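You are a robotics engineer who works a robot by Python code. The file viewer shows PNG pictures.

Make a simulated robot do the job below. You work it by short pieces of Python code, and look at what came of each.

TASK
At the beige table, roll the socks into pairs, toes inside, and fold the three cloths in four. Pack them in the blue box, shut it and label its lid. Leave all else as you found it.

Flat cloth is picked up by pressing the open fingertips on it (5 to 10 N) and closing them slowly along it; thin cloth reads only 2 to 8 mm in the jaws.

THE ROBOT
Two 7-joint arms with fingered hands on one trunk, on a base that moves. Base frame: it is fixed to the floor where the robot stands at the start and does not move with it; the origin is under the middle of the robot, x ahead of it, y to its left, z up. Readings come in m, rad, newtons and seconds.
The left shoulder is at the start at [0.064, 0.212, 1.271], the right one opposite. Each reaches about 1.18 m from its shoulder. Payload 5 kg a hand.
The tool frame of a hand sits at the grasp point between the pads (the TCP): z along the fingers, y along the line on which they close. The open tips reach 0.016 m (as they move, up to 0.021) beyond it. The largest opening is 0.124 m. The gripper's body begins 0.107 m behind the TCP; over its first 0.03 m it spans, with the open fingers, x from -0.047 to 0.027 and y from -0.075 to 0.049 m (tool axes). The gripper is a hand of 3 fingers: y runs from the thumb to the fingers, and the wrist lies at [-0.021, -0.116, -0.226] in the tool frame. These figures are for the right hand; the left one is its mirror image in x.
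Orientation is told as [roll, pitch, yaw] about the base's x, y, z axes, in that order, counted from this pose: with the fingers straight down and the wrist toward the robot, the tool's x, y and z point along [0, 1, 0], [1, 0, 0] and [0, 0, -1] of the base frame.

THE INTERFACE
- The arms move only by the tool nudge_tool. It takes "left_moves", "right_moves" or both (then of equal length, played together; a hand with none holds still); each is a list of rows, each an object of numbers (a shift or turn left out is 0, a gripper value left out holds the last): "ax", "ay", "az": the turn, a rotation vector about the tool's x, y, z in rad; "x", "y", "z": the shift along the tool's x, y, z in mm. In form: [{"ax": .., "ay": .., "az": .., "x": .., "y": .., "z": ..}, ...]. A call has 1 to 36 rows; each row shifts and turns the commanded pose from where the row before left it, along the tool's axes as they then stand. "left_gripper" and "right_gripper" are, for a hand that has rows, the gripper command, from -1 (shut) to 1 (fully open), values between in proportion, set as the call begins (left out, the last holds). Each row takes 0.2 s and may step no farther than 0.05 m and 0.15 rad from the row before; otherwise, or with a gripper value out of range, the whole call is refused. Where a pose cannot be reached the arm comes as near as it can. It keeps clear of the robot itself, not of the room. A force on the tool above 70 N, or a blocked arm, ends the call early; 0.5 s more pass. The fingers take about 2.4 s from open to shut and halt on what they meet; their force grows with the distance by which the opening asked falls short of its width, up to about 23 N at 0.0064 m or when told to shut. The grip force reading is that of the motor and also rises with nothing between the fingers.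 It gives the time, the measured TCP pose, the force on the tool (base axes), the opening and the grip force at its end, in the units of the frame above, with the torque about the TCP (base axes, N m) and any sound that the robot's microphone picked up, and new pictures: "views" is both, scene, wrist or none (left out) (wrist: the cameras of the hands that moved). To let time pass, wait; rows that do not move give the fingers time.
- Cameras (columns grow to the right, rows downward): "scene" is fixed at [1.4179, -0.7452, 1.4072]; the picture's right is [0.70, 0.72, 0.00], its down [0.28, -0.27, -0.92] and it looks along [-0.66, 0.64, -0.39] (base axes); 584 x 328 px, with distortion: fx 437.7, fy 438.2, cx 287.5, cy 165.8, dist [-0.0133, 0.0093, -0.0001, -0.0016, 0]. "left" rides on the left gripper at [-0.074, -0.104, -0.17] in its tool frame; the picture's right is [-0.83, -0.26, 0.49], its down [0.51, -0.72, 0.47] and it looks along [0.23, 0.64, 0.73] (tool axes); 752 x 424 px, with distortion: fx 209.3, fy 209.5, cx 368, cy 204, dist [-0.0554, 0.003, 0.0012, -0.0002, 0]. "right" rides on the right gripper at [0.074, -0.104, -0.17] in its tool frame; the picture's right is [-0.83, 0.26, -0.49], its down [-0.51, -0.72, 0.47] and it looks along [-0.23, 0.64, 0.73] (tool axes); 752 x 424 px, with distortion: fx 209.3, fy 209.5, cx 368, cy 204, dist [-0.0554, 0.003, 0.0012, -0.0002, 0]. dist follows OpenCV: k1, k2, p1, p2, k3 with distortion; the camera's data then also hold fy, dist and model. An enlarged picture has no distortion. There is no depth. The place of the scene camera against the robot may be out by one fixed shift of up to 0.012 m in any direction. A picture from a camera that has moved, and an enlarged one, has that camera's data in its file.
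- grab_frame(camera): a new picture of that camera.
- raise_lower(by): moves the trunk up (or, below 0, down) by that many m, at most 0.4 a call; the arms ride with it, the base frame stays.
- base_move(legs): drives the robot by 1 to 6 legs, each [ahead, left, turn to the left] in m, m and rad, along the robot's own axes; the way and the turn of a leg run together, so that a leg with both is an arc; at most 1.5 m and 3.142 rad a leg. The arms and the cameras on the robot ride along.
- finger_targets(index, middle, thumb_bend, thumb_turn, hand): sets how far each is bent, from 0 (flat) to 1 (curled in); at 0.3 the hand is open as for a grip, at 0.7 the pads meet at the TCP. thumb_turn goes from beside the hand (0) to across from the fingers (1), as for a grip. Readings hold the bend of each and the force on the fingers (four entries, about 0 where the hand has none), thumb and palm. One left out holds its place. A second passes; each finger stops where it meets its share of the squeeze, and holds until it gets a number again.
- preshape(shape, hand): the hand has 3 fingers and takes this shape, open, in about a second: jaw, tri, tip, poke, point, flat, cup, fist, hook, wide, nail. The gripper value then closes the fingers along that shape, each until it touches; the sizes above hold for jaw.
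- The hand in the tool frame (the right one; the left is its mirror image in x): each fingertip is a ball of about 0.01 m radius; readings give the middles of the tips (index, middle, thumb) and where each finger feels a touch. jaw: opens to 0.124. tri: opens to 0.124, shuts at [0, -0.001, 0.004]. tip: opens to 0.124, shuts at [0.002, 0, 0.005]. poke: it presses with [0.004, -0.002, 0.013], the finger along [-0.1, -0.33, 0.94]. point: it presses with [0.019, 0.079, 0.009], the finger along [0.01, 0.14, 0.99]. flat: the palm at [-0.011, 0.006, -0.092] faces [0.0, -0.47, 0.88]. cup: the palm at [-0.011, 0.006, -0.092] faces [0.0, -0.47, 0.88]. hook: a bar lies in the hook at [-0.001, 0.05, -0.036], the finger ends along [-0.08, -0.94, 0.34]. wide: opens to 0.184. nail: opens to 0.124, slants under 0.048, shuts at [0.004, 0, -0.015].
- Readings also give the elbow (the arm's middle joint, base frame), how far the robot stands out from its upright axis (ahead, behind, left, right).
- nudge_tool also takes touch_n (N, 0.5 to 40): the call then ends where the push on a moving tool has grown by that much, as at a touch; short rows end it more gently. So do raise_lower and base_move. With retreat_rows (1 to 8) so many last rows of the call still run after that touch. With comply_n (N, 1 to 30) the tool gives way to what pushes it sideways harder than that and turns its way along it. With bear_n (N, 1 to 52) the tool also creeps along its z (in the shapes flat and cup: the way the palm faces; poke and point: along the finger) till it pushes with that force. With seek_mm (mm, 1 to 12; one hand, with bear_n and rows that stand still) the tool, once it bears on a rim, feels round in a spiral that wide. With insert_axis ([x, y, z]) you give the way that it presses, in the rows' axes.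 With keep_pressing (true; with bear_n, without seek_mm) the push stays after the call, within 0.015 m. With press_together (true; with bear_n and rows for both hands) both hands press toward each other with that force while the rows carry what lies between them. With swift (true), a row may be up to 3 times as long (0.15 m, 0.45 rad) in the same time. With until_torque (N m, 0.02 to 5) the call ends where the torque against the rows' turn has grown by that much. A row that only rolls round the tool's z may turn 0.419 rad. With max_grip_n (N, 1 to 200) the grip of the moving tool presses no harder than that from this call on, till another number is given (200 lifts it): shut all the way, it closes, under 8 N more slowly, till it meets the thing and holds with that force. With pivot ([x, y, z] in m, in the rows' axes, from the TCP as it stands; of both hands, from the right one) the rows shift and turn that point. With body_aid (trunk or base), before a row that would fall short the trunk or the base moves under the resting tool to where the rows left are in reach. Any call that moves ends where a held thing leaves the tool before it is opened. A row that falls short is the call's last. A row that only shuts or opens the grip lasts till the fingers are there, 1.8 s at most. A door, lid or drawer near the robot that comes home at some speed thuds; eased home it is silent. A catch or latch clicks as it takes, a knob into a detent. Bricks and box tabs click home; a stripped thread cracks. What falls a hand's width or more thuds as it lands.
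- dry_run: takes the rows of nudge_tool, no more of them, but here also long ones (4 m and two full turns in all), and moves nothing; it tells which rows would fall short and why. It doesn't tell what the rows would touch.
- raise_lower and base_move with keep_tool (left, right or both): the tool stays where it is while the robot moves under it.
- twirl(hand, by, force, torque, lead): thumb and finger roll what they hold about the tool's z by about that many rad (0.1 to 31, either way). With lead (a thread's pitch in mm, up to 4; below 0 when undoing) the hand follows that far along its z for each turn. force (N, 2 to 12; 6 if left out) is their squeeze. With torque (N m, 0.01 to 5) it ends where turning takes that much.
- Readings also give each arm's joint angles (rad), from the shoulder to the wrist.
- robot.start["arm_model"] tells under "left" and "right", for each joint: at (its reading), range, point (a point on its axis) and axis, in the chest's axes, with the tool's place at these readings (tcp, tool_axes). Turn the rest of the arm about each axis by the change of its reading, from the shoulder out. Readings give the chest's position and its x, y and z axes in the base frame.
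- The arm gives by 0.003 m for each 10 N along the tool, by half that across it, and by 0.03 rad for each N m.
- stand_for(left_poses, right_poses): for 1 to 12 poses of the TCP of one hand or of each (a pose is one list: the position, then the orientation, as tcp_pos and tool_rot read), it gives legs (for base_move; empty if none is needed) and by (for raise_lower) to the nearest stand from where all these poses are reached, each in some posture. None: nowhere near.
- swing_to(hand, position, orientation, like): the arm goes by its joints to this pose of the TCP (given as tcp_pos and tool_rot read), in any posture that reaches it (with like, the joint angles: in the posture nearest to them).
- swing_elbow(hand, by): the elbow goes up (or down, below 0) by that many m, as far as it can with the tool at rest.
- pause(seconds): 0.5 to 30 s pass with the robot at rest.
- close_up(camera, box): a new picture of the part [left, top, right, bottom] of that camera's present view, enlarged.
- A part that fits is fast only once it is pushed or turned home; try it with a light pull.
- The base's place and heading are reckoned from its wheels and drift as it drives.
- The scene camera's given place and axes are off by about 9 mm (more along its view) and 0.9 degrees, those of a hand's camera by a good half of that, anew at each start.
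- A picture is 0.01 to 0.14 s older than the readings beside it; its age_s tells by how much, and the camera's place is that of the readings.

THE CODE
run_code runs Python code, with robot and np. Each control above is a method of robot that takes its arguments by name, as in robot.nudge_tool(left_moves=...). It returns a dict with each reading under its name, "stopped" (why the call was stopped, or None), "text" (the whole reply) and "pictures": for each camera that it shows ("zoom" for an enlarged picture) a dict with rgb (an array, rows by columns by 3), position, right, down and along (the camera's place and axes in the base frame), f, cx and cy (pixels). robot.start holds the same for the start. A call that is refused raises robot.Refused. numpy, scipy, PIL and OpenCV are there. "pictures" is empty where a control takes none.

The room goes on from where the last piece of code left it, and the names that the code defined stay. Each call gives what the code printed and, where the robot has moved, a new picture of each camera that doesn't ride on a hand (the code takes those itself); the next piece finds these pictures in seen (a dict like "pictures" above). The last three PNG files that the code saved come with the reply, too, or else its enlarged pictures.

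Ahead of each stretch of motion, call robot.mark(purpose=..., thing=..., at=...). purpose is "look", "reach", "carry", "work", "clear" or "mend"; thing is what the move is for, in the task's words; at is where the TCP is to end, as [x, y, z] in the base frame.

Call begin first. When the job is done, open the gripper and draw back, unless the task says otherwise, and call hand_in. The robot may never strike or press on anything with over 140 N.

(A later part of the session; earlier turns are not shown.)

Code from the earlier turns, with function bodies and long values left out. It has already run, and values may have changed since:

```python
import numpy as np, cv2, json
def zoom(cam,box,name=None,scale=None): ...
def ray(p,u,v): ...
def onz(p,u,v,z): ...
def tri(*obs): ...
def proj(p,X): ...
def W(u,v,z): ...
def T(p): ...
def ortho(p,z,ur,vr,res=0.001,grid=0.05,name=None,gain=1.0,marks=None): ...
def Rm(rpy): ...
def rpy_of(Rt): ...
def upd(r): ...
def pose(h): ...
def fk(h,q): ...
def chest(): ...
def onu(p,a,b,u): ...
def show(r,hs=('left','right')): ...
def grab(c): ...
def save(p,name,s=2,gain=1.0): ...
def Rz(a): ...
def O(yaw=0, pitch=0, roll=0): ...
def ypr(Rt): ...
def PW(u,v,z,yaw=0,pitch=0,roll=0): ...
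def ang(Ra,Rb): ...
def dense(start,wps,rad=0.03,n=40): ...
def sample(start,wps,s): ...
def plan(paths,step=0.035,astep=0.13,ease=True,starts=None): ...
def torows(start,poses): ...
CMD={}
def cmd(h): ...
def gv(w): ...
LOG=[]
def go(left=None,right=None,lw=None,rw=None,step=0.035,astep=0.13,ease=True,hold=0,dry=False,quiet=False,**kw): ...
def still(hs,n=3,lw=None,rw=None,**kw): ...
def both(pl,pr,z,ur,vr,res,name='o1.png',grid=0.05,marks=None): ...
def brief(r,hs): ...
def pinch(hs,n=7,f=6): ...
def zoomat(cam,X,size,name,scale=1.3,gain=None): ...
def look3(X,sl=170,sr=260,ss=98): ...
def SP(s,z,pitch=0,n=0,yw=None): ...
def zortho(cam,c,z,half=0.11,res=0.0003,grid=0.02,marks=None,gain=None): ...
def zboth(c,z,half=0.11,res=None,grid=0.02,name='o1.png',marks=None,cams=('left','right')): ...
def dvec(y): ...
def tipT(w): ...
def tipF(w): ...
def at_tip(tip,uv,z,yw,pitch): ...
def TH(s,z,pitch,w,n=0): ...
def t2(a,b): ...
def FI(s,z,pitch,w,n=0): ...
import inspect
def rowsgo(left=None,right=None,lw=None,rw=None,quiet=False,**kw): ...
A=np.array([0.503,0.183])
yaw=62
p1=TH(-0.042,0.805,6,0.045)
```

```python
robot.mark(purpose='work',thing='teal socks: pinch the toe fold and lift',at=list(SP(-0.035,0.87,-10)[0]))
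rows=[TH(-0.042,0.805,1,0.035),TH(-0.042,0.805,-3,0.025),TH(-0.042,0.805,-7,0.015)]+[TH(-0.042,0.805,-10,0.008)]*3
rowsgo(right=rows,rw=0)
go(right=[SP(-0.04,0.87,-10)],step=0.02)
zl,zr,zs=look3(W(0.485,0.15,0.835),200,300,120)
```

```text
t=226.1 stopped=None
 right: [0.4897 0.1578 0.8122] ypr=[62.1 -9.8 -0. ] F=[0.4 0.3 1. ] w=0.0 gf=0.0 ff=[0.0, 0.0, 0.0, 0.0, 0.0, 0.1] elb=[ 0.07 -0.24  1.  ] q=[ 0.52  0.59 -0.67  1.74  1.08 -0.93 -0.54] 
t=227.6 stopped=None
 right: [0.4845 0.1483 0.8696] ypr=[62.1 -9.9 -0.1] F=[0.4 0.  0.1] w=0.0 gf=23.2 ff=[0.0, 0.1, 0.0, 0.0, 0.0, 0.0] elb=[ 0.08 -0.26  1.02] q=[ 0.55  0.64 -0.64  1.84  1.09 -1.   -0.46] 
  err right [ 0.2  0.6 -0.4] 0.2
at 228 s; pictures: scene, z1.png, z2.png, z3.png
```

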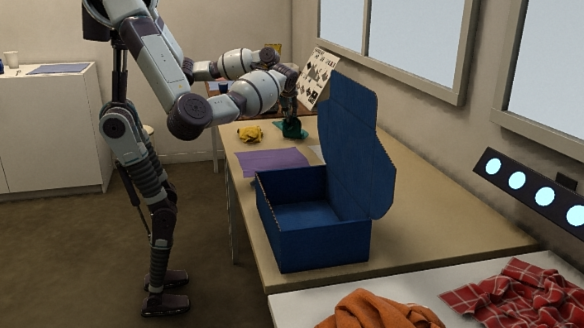

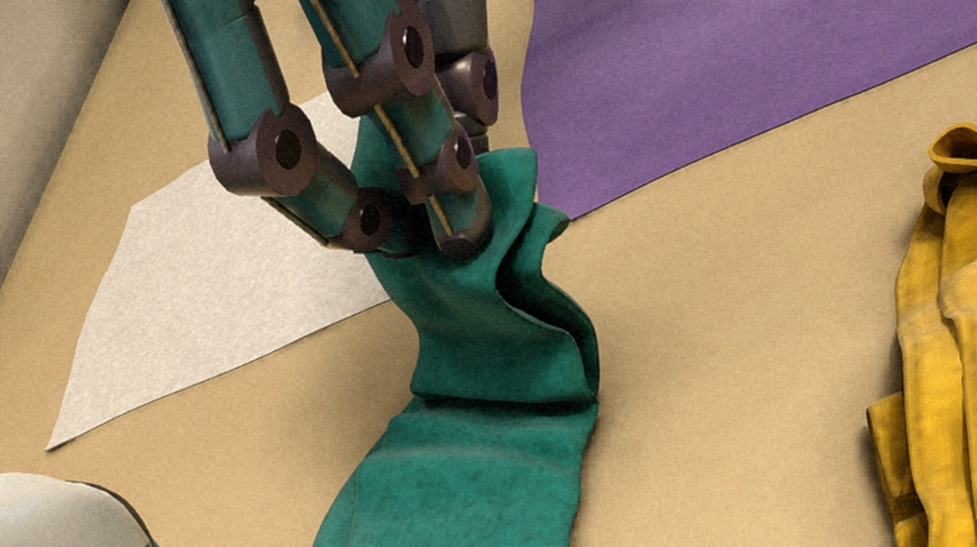

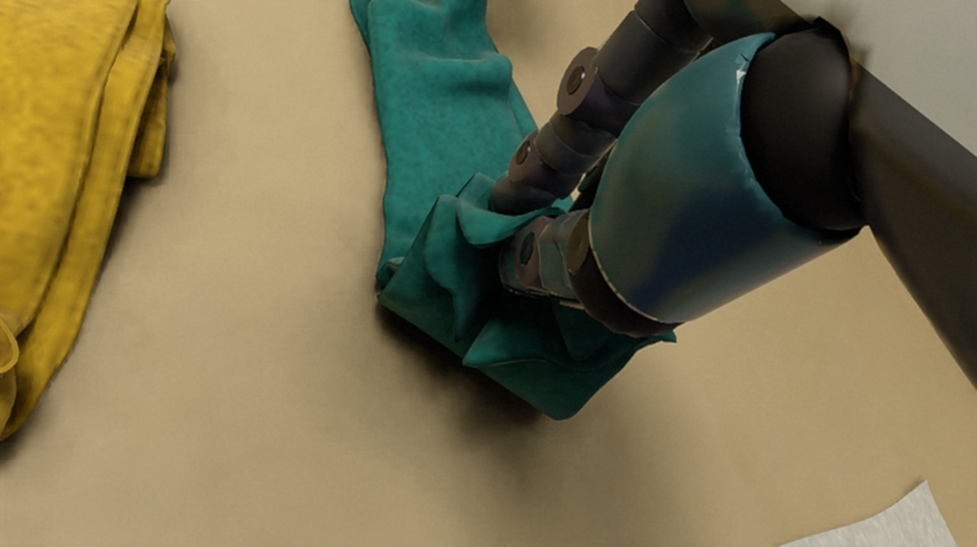

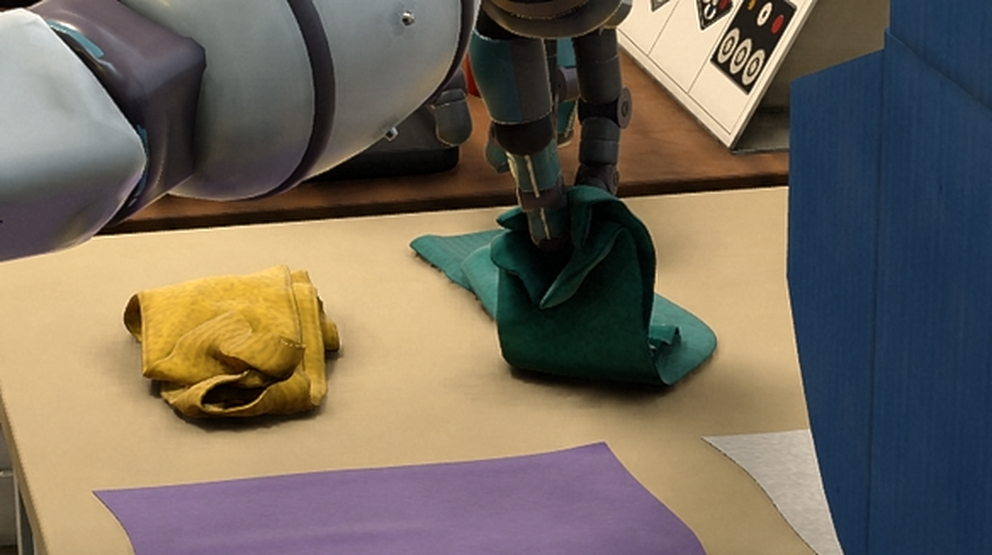

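```python
robot.mark(purpose='carry',thing='teal socks: lift to hang before laying them toe-under',at=list(W(0.49,0.07,1.19)))
R=[PW(0.495,0.16,1.0,65,-10),PW(0.49,0.07,1.19,70,-10)]
L=[PW(0.46,0.43,0.90,-55,-5),PW(0.40,0.45,0.92,-45,-10)]
go(left=L,right=R,dry=True)
go(left=L,right=R,step=0.035)
pl=grab('left'); pr=grab('right'); ps=grab('scene')
save(pl,'l.png',1.4); save(pr,'r.png',1.4); zs=zoomat('scene',W(0.49,0.07,0.98),330,'z3.png',1.7)
```

```text
11 rows: every row is in reach
left fingertips at the last pose, as now bent (base frame): [[-0.155, 0.572, 0.92], [-0.161, 0.594, 0.92], [-0.21, 0.565, 0.912]]
right fingertips at the last pose, as now bent (base frame): [[0.177, 0.453, 1.185], [0.197, 0.469, 1.185], [0.196, 0.445, 1.183]]
t=230.8 stopped=None
 left: [0.3998 0.4499 0.9193] ypr=[-44.9 -10.2  -0. ] F=[ 0.4 -0.1 -0.5] w=0.0366 gf=0.2 ff=[0.0, 0.0, 0.0, 0.0, 0.1, 0.0] elb=[-0.09  0.71  0.98] q=[ 0.1   0.63 -0.06  2.14  0.99 -1.18 -0.4 ]
 right: [0.4873 0.069  1.1888] ypr=[ 69.7 -10.4  -0.2] F=[0.6 0.4 0. ] w=0.0 gf=23.0 ff=[0.1, 0.0, 0.1, 0.0, 0.1, 0.1] elb=[ 0.17 -0.32  1.15] q=[ 0.92  0.78 -0.46  1.98  1.52 -1.42 -0.36] 
  err left [-0.2 -0.1 -0.7] 0.2
  err right [-2.7 -1.  -1.2] 0.6
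at 234 s; pictures: scene, l.png, r.png, z3.png
```

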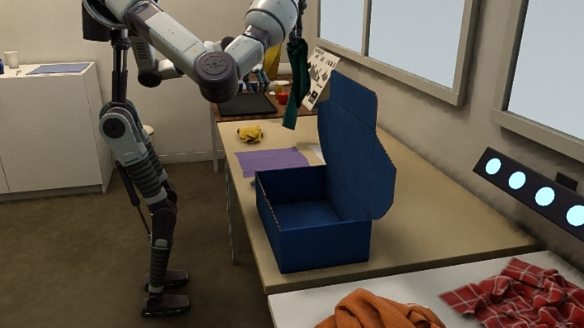

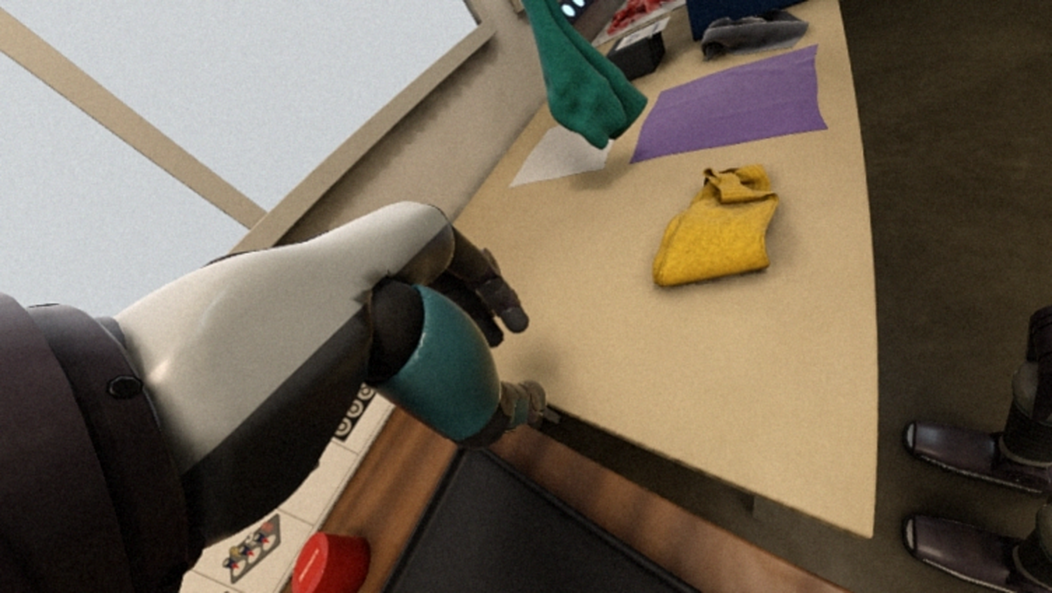

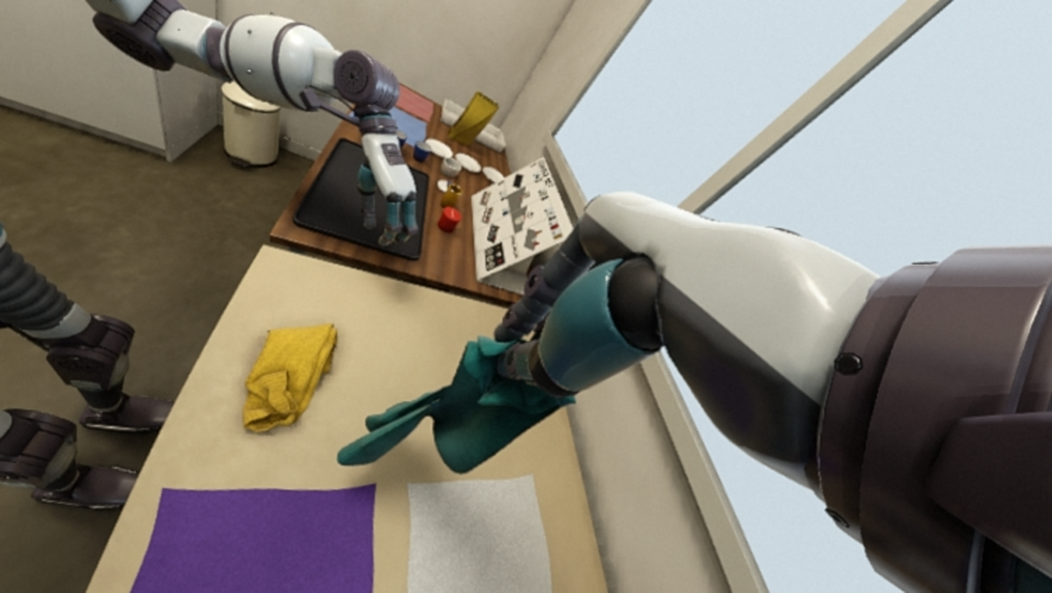

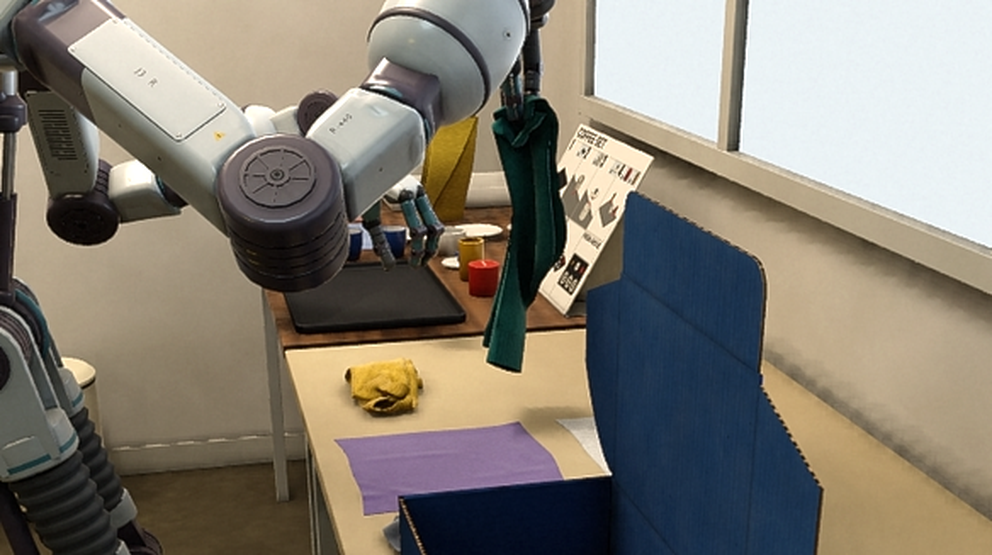

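```python
zl,zr,zs=look3(W(0.47,0.07,0.90),260,340,200)
```

```text
at 234 s; pictures: z1.png, z2.png, z3.png
```

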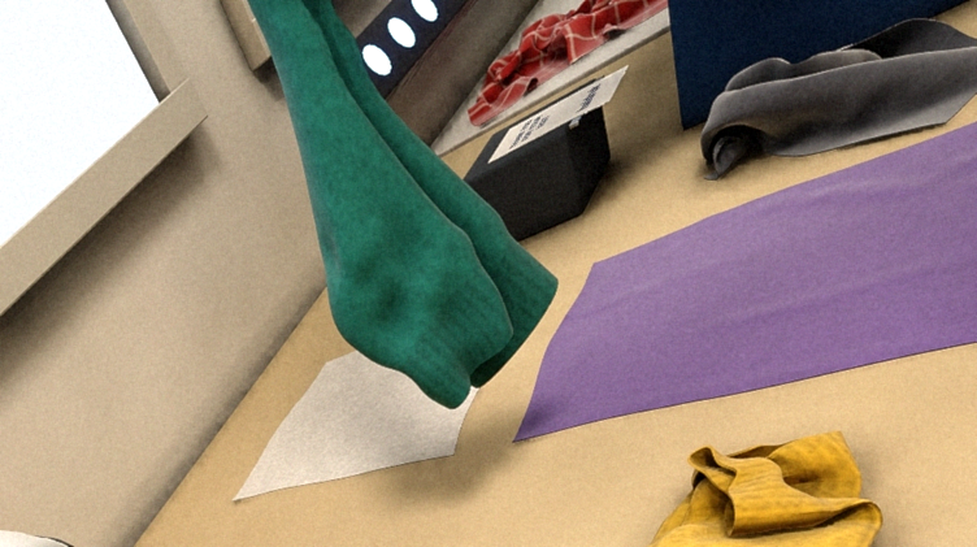

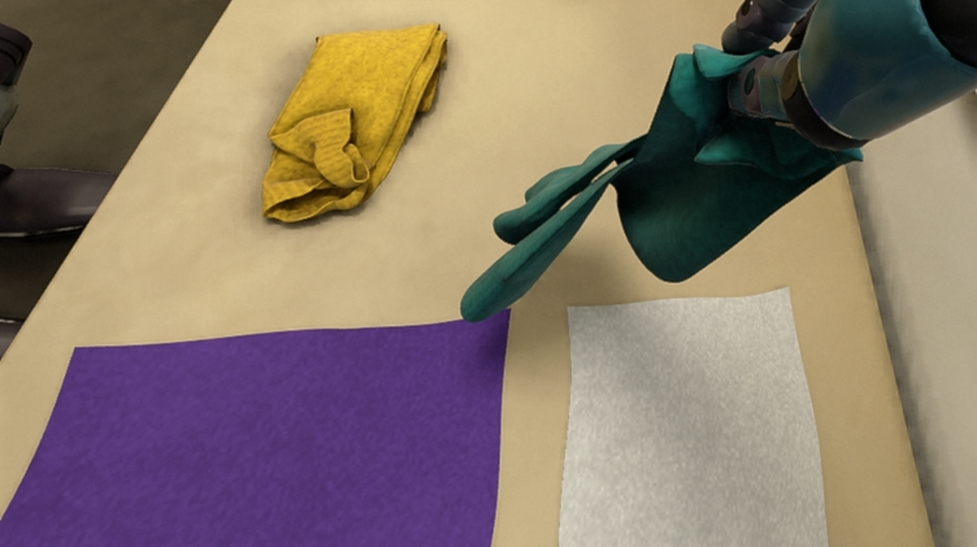

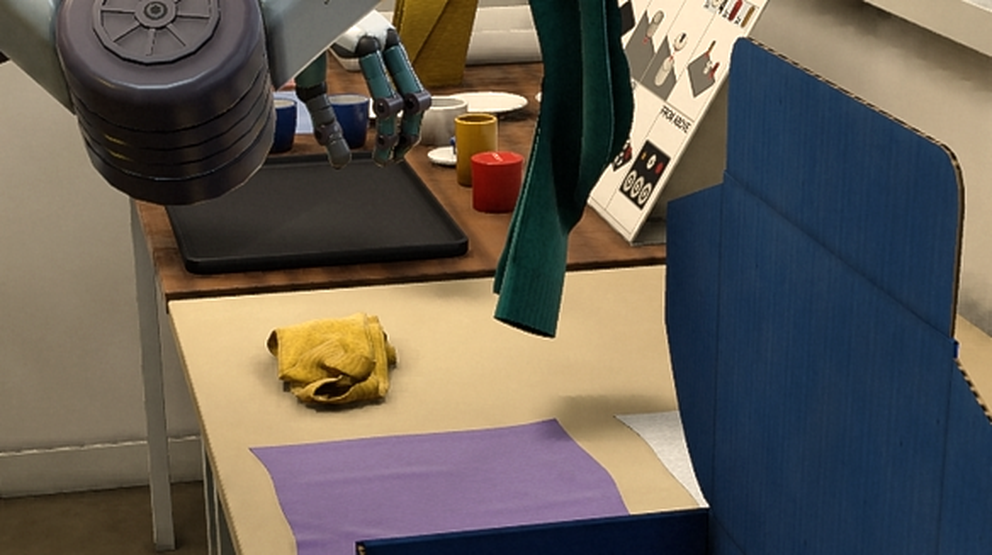

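```python
print(t2((556,282),(470,320)), t2((512,335),(497,228)))
def t3(a=None,b=None,c=None):
    o=[]
    if a: o.append((zl,a[0]/1.3,a[1]/1.3))
    if b: o.append((zr,b[0]/1.3,b[1]/1.3))
    if c: o.append((zs,c[0]/1.7,c[1]/1.7))
    x,e=tri(*o); return T(x),e
print(t3((556,282),None,(497,320)), t3((478,388),None,(555,337)), t3((556,282),None,(555,337)))
```

```text
(array([0.437 , 0.0245, 0.875 ]), [0.003, 0.003]) (array([0.4443, 0.0816, 0.8782]), [0.0018, 0.0018])
(array([0.448 , 0.0117, 0.8772]), [0.0121, 0.0121]) (array([0.503 , 0.0474, 0.8442]), [0.016, 0.016]) (array([ 0.4748, -0.0339,  0.8664]), [0.0243, 0.0243])
at 234 s; pictures: none, as the robot has not moved
```

```python
robot.mark(purpose='carry',thing='teal socks: lay them flat, cuffs first',at=list(W(0.58,0.385,0.85)))
R=[PW(0.56,0.095,1.135,42,-10),PW(0.575,0.17,1.085,48,-10),PW(0.59,0.25,1.005,62,-10),PW(0.59,0.33,0.915,82,-10),PW(0.58,0.385,0.85,92,-10)]
go(right=R,dry=True)
go(right=R,step=0.028)
zl,zr,zs=look3(W(0.57,0.28,0.80),300,420,130)
```

```text
17 rows: every row is in reach
right fingertips at the last pose, as now bent (base frame): [[-0.046, 0.687, 0.845], [-0.033, 0.71, 0.845], [-0.025, 0.688, 0.843]]
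t=238.9 stopped=None
 right: [0.579  0.3833 0.8493] ypr=[92.2 -9.6 -0. ] F=[0.4 1.1 0.3] w=0.0 gf=23.5 ff=[0.0, 0.1, 0.1, 0.0, 0.0, 0.0] elb=[ 0.25 -0.04  1.06] q=[ 0.94  0.16 -0.89  1.15  1.35 -1.15 -1.04] 
  err right [-1.  -1.7 -0.7] 0.4
at 239 s; pictures: scene, z1.png, z2.png, z3.png
```

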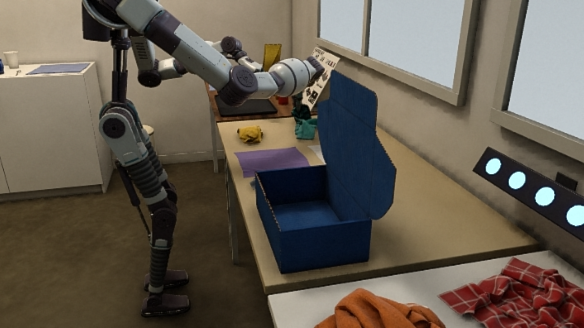

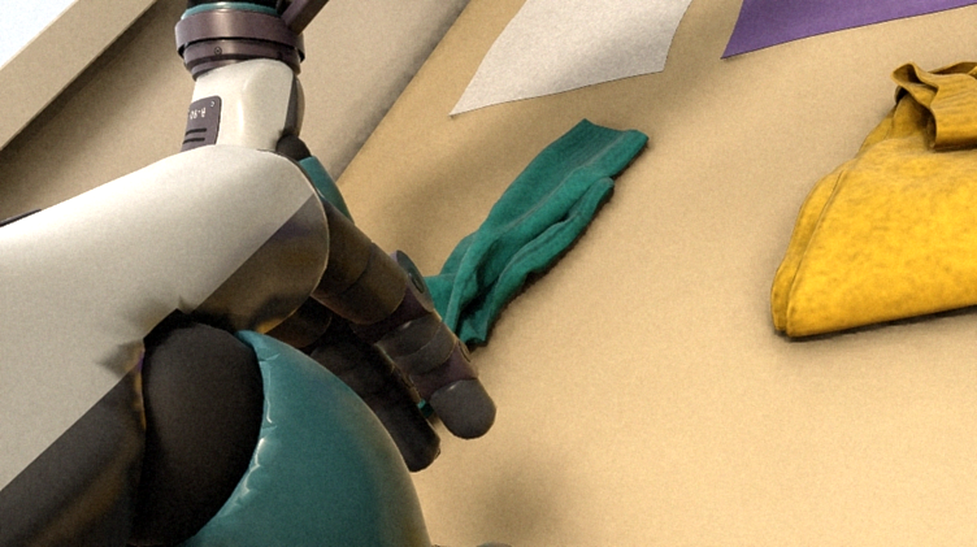

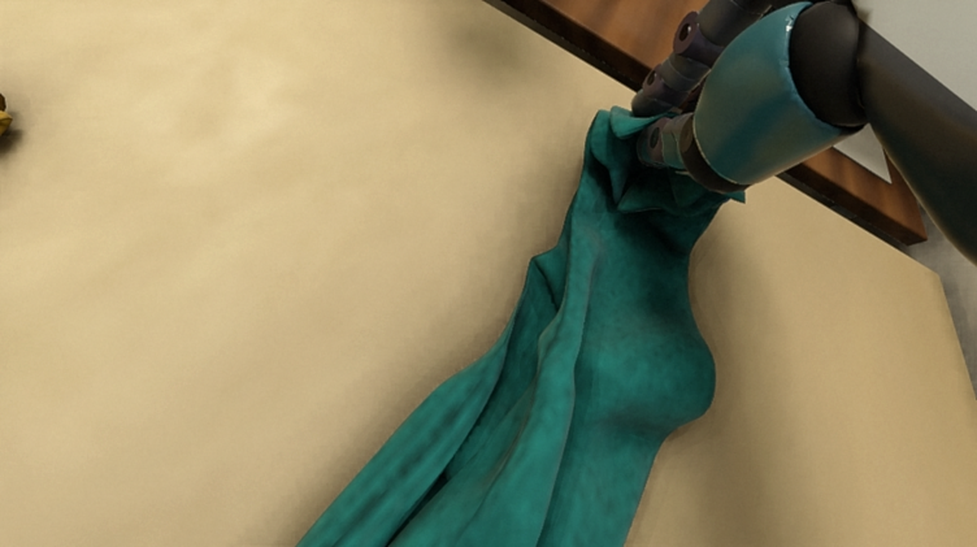

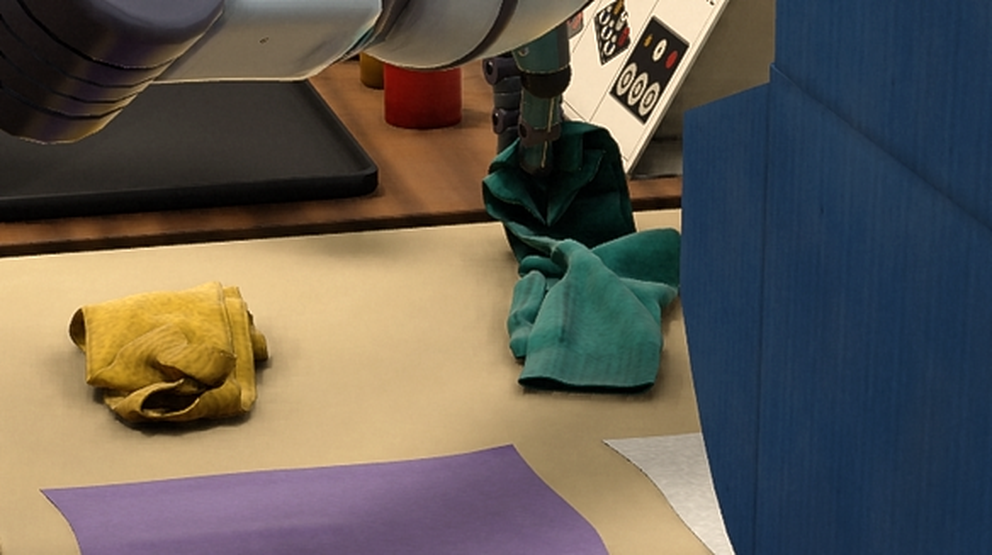

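```python
robot.mark(purpose='work',thing='teal socks: tuck the toe under',at=list(W(0.58,0.392,0.828)))
go(left=[PW(0.47,0.46,0.86,-15,-20)],right=[PW(0.58,0.392,0.828,92,-10)],step=0.03)
zl,zr,zs=look3(W(0.58,0.36,0.81),170,330,90)
```

```text
t=240.5 stopped=None
 left: [0.4696 0.4604 0.8596] ypr=[-14.9 -19.7  -0.4] F=[ 1.2 -0.  -0.5] w=0.0366 gf=0.0 ff=[0.0, 0.1, 0.1, 0.0, 0.1, 0.1] elb=[-0.13  0.58  0.92] q=[ 0.02  0.31  0.01  2.06  0.46 -0.93 -0.14]
 right: [0.5802 0.3923 0.8278] ypr=[ 92.1 -10.1   0. ] F=[0.2 1.  0.3] w=0.0 gf=23.2 ff=[0.1, 0.0, 0.0, 0.1, 0.0, 0.1] elb=[ 0.25 -0.02  1.05] q=[ 0.93  0.13 -0.89  1.1   1.35 -1.13 -1.08] 
  err left [-0.4  0.4 -0.4] 0.5
  err right [ 0.2  0.3 -0.2] 0.1
at 241 s; pictures: scene, z1.png, z2.png, z3.png
```

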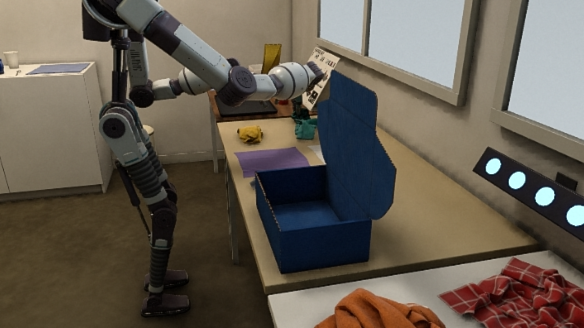

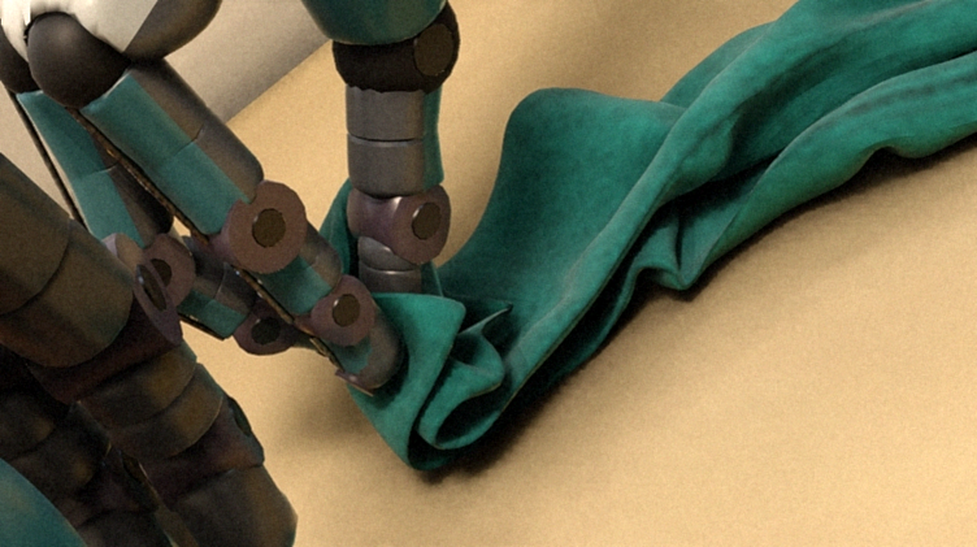

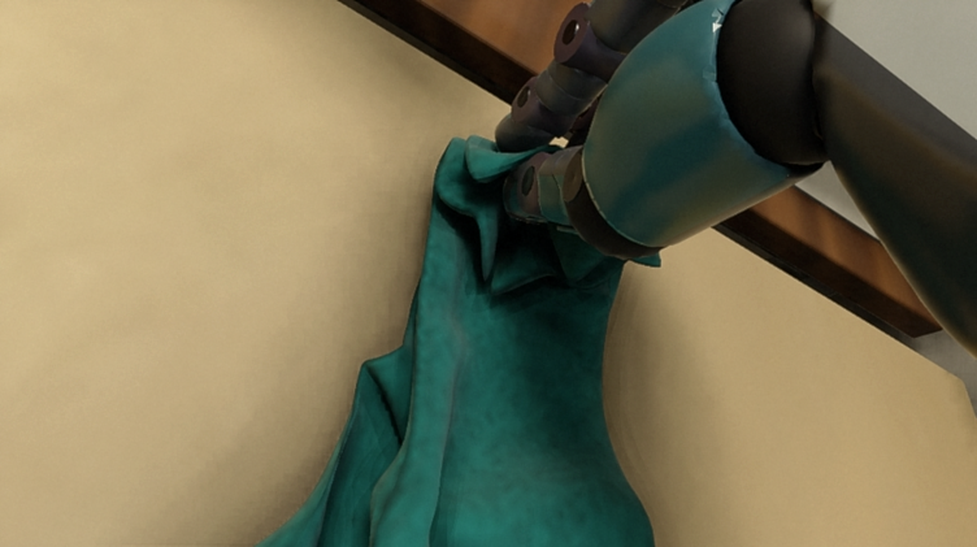

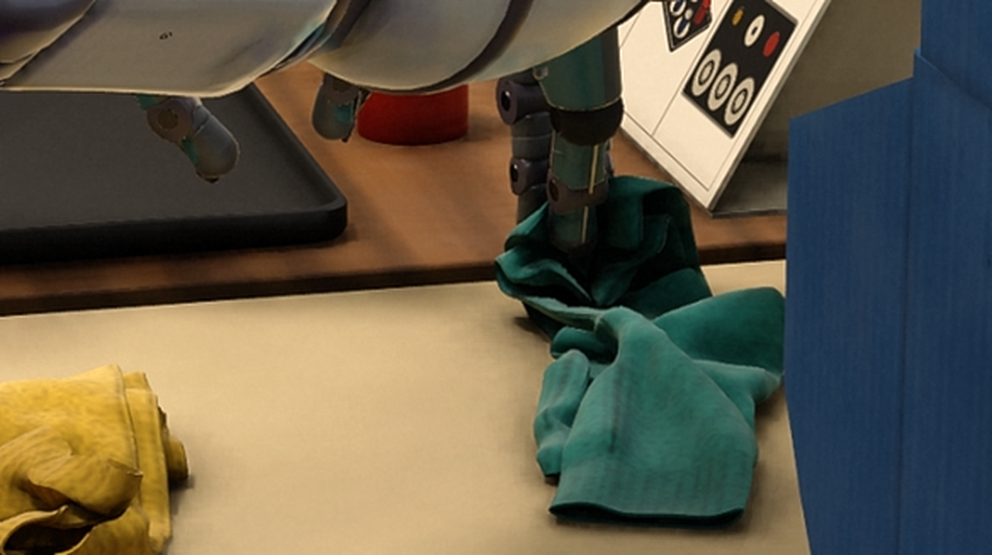

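```python
R=[PW(0.58,0.392,0.842,92,-32),PW(0.58,0.375,0.838,92,-50),PW(0.58,0.355,0.826,92,-50)]
go(right=R,dry=True)
go(right=R,step=0.015)
zl,zr,zs=look3(W(0.58,0.35,0.81),170,330,90)
```

```text
8 rows: every row is in reach
right fingertips at the last pose, as now bent (base frame): [[-0.022, 0.674, 0.826], [-0.01, 0.697, 0.826], [-0.007, 0.678, 0.814]]
t=243.5 stopped=None
 right: [0.5802 0.3557 0.8259] ypr=[ 91.7 -50.   -0.1] F=[1.  0.5 1.2] w=0.0 gf=22.9 ff=[0.0, 0.0, 0.1, 0.1, 0.0, 0.1] elb=[ 0.2  -0.01  1.  ] q=[ 0.76  0.07 -0.48  0.83  1.9  -1.29 -1.76] 
  err right [ 0.2  0.7 -0.1] 0.4
at 243 s; pictures: scene, z1.png, z2.png, z3.png
```

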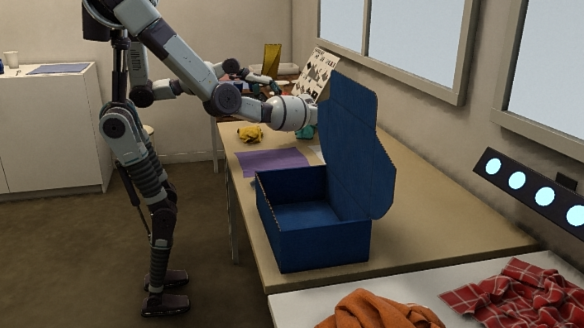

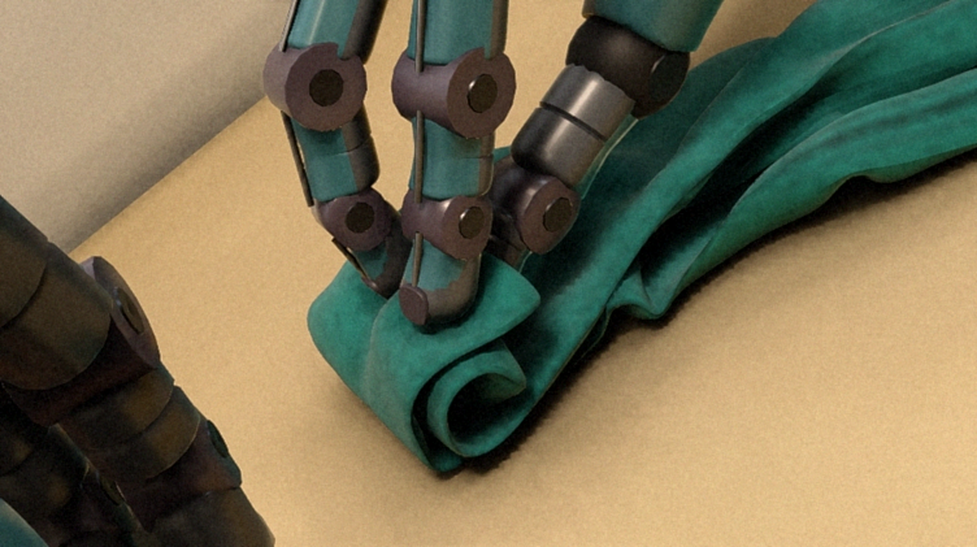

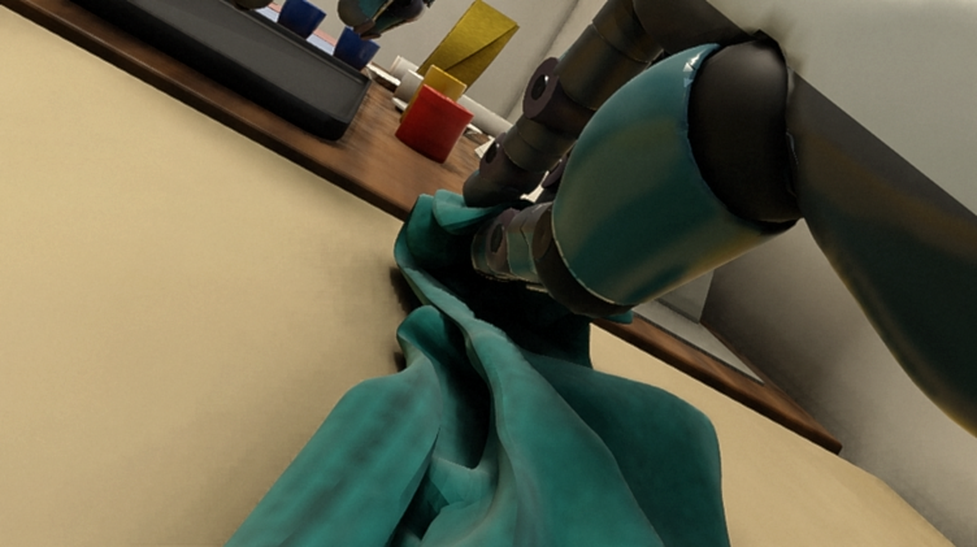

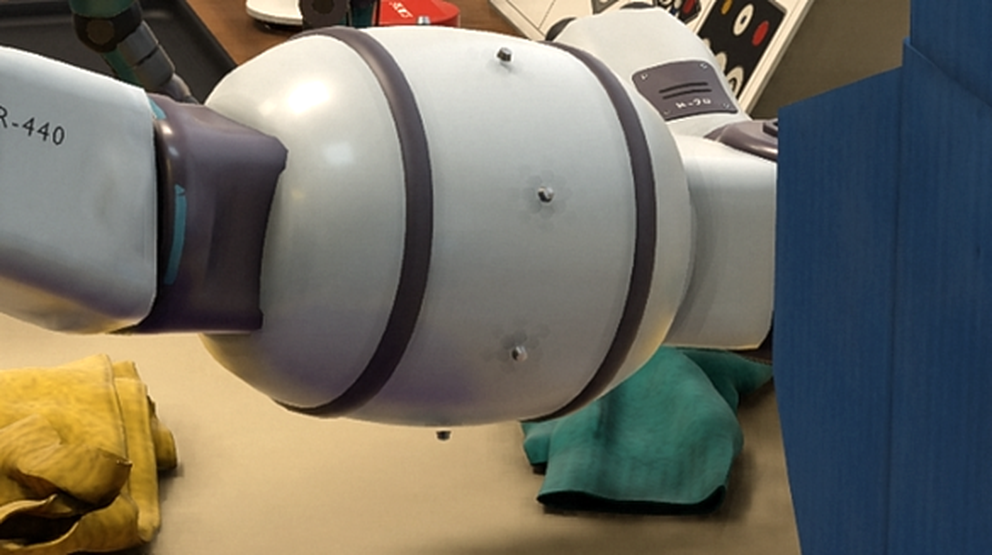

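```python
robot.mark(purpose='work',thing='teal socks: roll the toe in',at=list(W(0.58,0.322,0.817)))
R=[PW(0.58,0.338,0.821,92,-50),PW(0.58,0.322,0.817,92,-48)]
go(right=R,step=0.012)
zl,zr,zs=look3(W(0.58,0.335,0.81),170,330,90)
```

```text
t=244.8 stopped=None
 right: [0.5793 0.322  0.8171] ypr=[ 92.1 -48.   -0. ] F=[1.1 0.7 1.3] w=0.0 gf=23.2 ff=[0.0, 0.0, 0.1, 0.1, 0.0, 0.1] elb=[ 0.2  -0.03  1.  ] q=[ 0.76  0.12 -0.5   0.84  1.92 -1.31 -1.75] 
  err right [-0.7 -0.   0.1] 0.1
at 245 s; pictures: scene, z1.png, z2.png, z3.png
```

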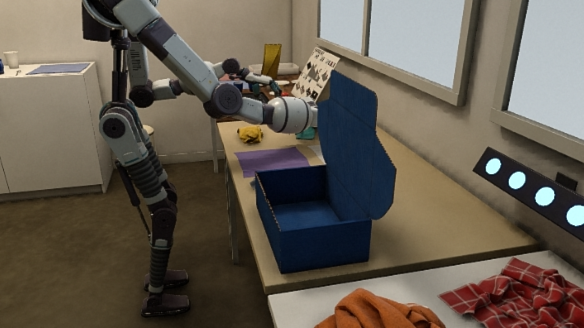

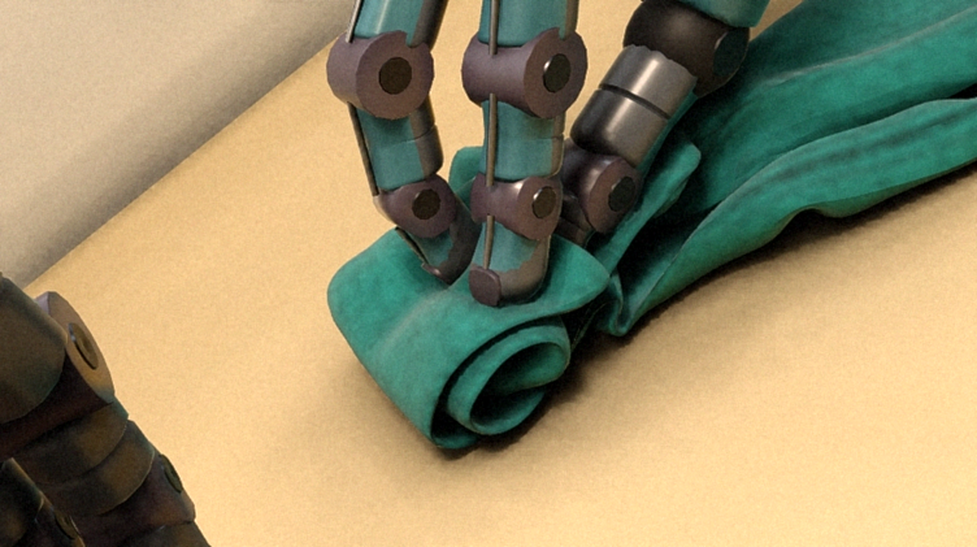

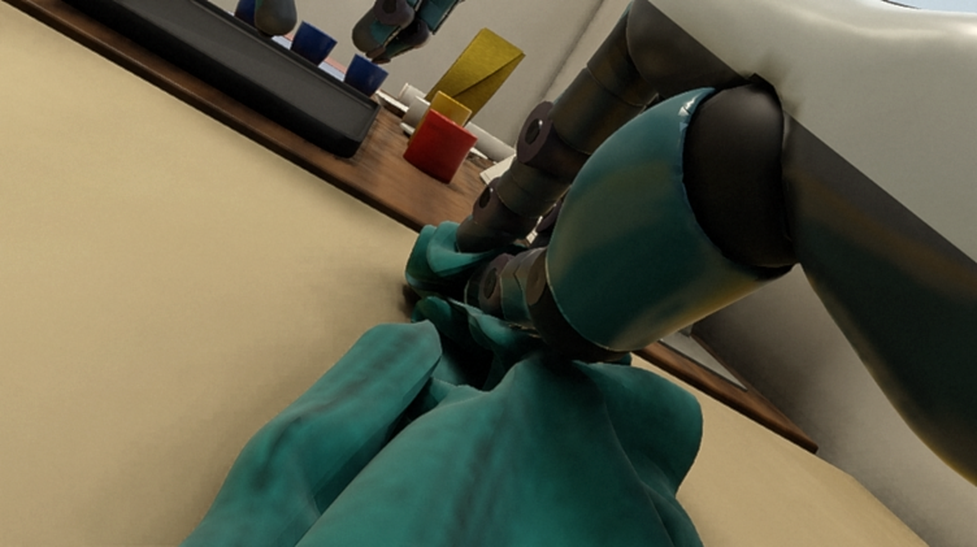

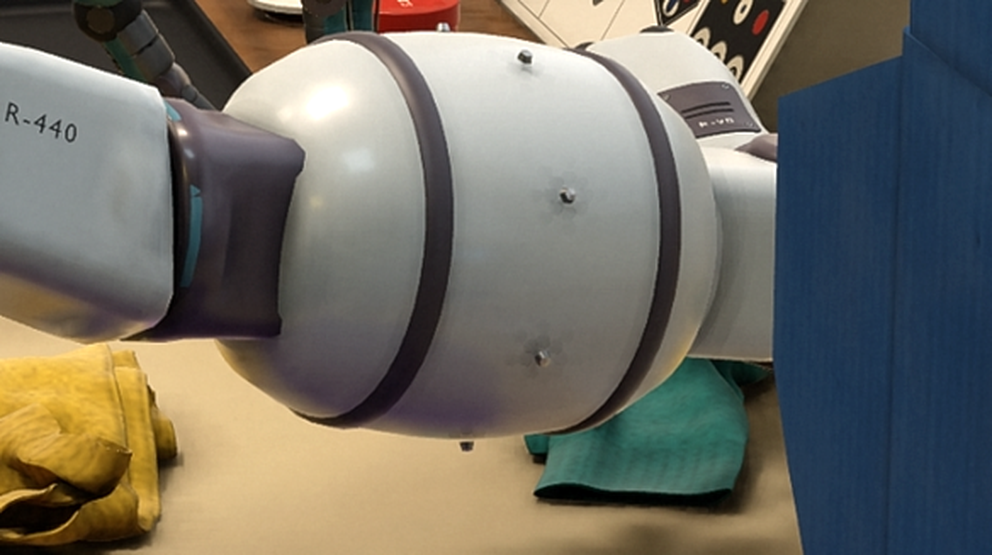

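```python
A=np.array([0.58,0.3325]); yaw=92
robot.mark(purpose='work',thing='teal socks: hold the curl and free the thumb',at=list(FI(0.008,0.812,8,0.035)[0]))
rowsgo(right=[FI(0.001,0.823,-41,0.010),FI(0.002,0.822,-33,0.012),FI(0.003,0.820,-25,0.012),FI(0.004,0.818,-17,0.012)],rw=0.013,quiet=True)
rowsgo(right=[FI(0.005,0.816,-9,0.022),FI(0.006,0.814,-1,0.032),FI(0.007,0.812,7,0.035),FI(0.008,0.812,12,0.035)],rw=0.035)
zl,zr,zs=look3(W(0.58,0.335,0.81),170,330,90)
```

```text
t=247.7 stopped=None
 right: [0.5803 0.3139 0.8231] ypr=[91.8 12.  -0.1] F=[-0.   0.7 -0.2] w=0.034 gf=0.0 ff=[0.0, 0.0, 0.0, 0.0, 0.0, 0.0] elb=[ 0.27 -0.05  1.08] q=[ 1.03  0.19 -1.04  1.17  1.14 -1.29 -0.85]
at 248 s; pictures: scene, z1.png, z2.png, z3.png
```

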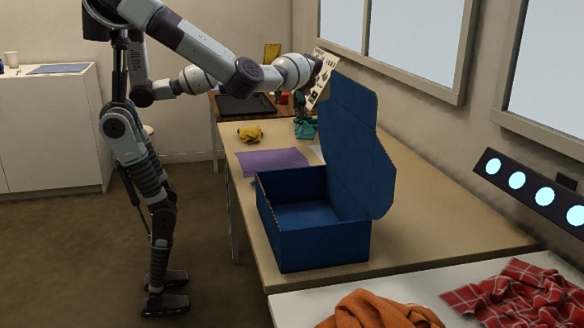

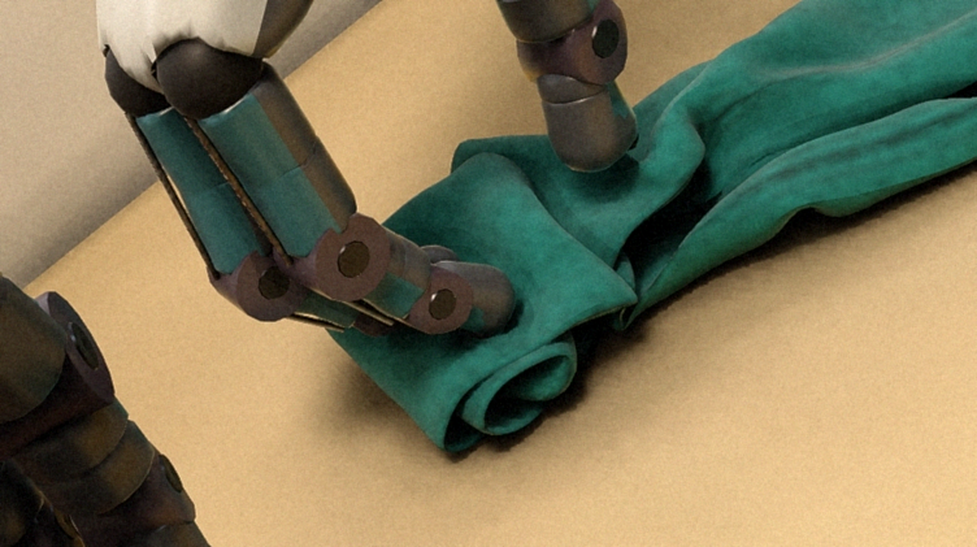

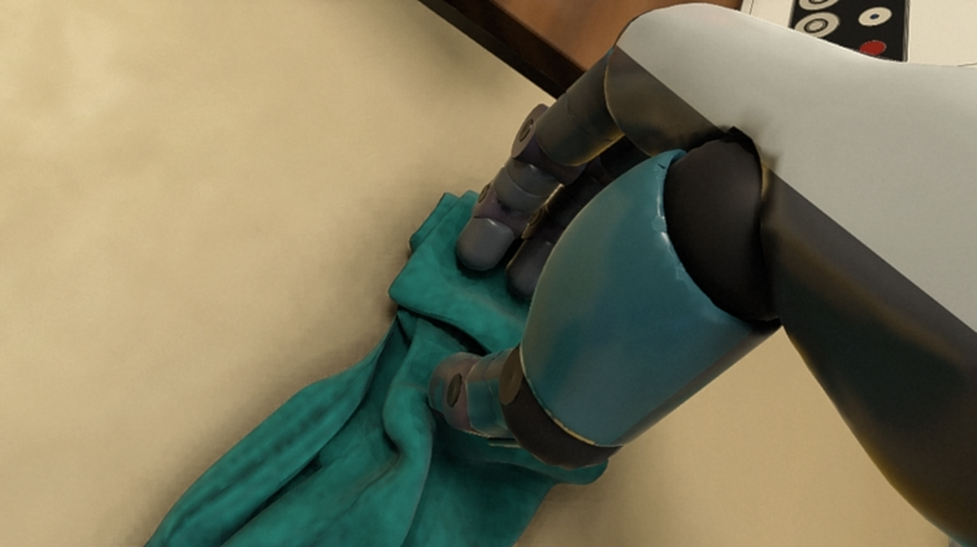

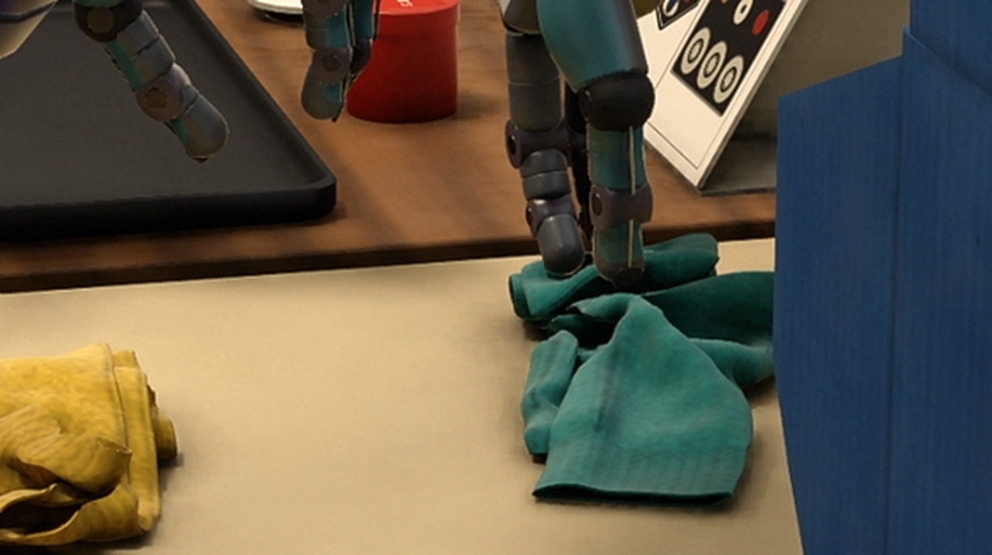

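```python
print(t2((636,302),(390,293)), t2((443,450),(470,192)))
robot.mark(purpose='reach',thing='teal socks: back of the roll',at=list(FI(0.05,0.795,20,0.05)[0]))
go(right=[FI(0.008,0.823,12,0.035),FI(0.014,0.833,12,0.035)],step=0.008)
zl,zr,zs=look3(W(0.58,0.335,0.81),170,330,90)
```

```text
(array([0.5513, 0.3111, 0.7941]), [0.0015, 0.0015]) (array([0.5642, 0.3729, 0.7858]), [0.0013, 0.0013])
t=249.0 stopped=None
 right: [0.5805 0.3207 0.843 ] ypr=[91.8 11.9 -0.1] F=[-0.   0.8 -0.7] w=0.034 gf=0.0 ff=[0.0, 0.0, 0.0, 0.1, 0.1, 0.0] elb=[ 0.28 -0.05  1.09] q=[ 1.04  0.18 -1.04  1.19  1.14 -1.32 -0.83] 
  err right [ 0.1  0.3 -0.6] 0.2
at 249 s; pictures: scene, z1.png, z2.png, z3.png
```

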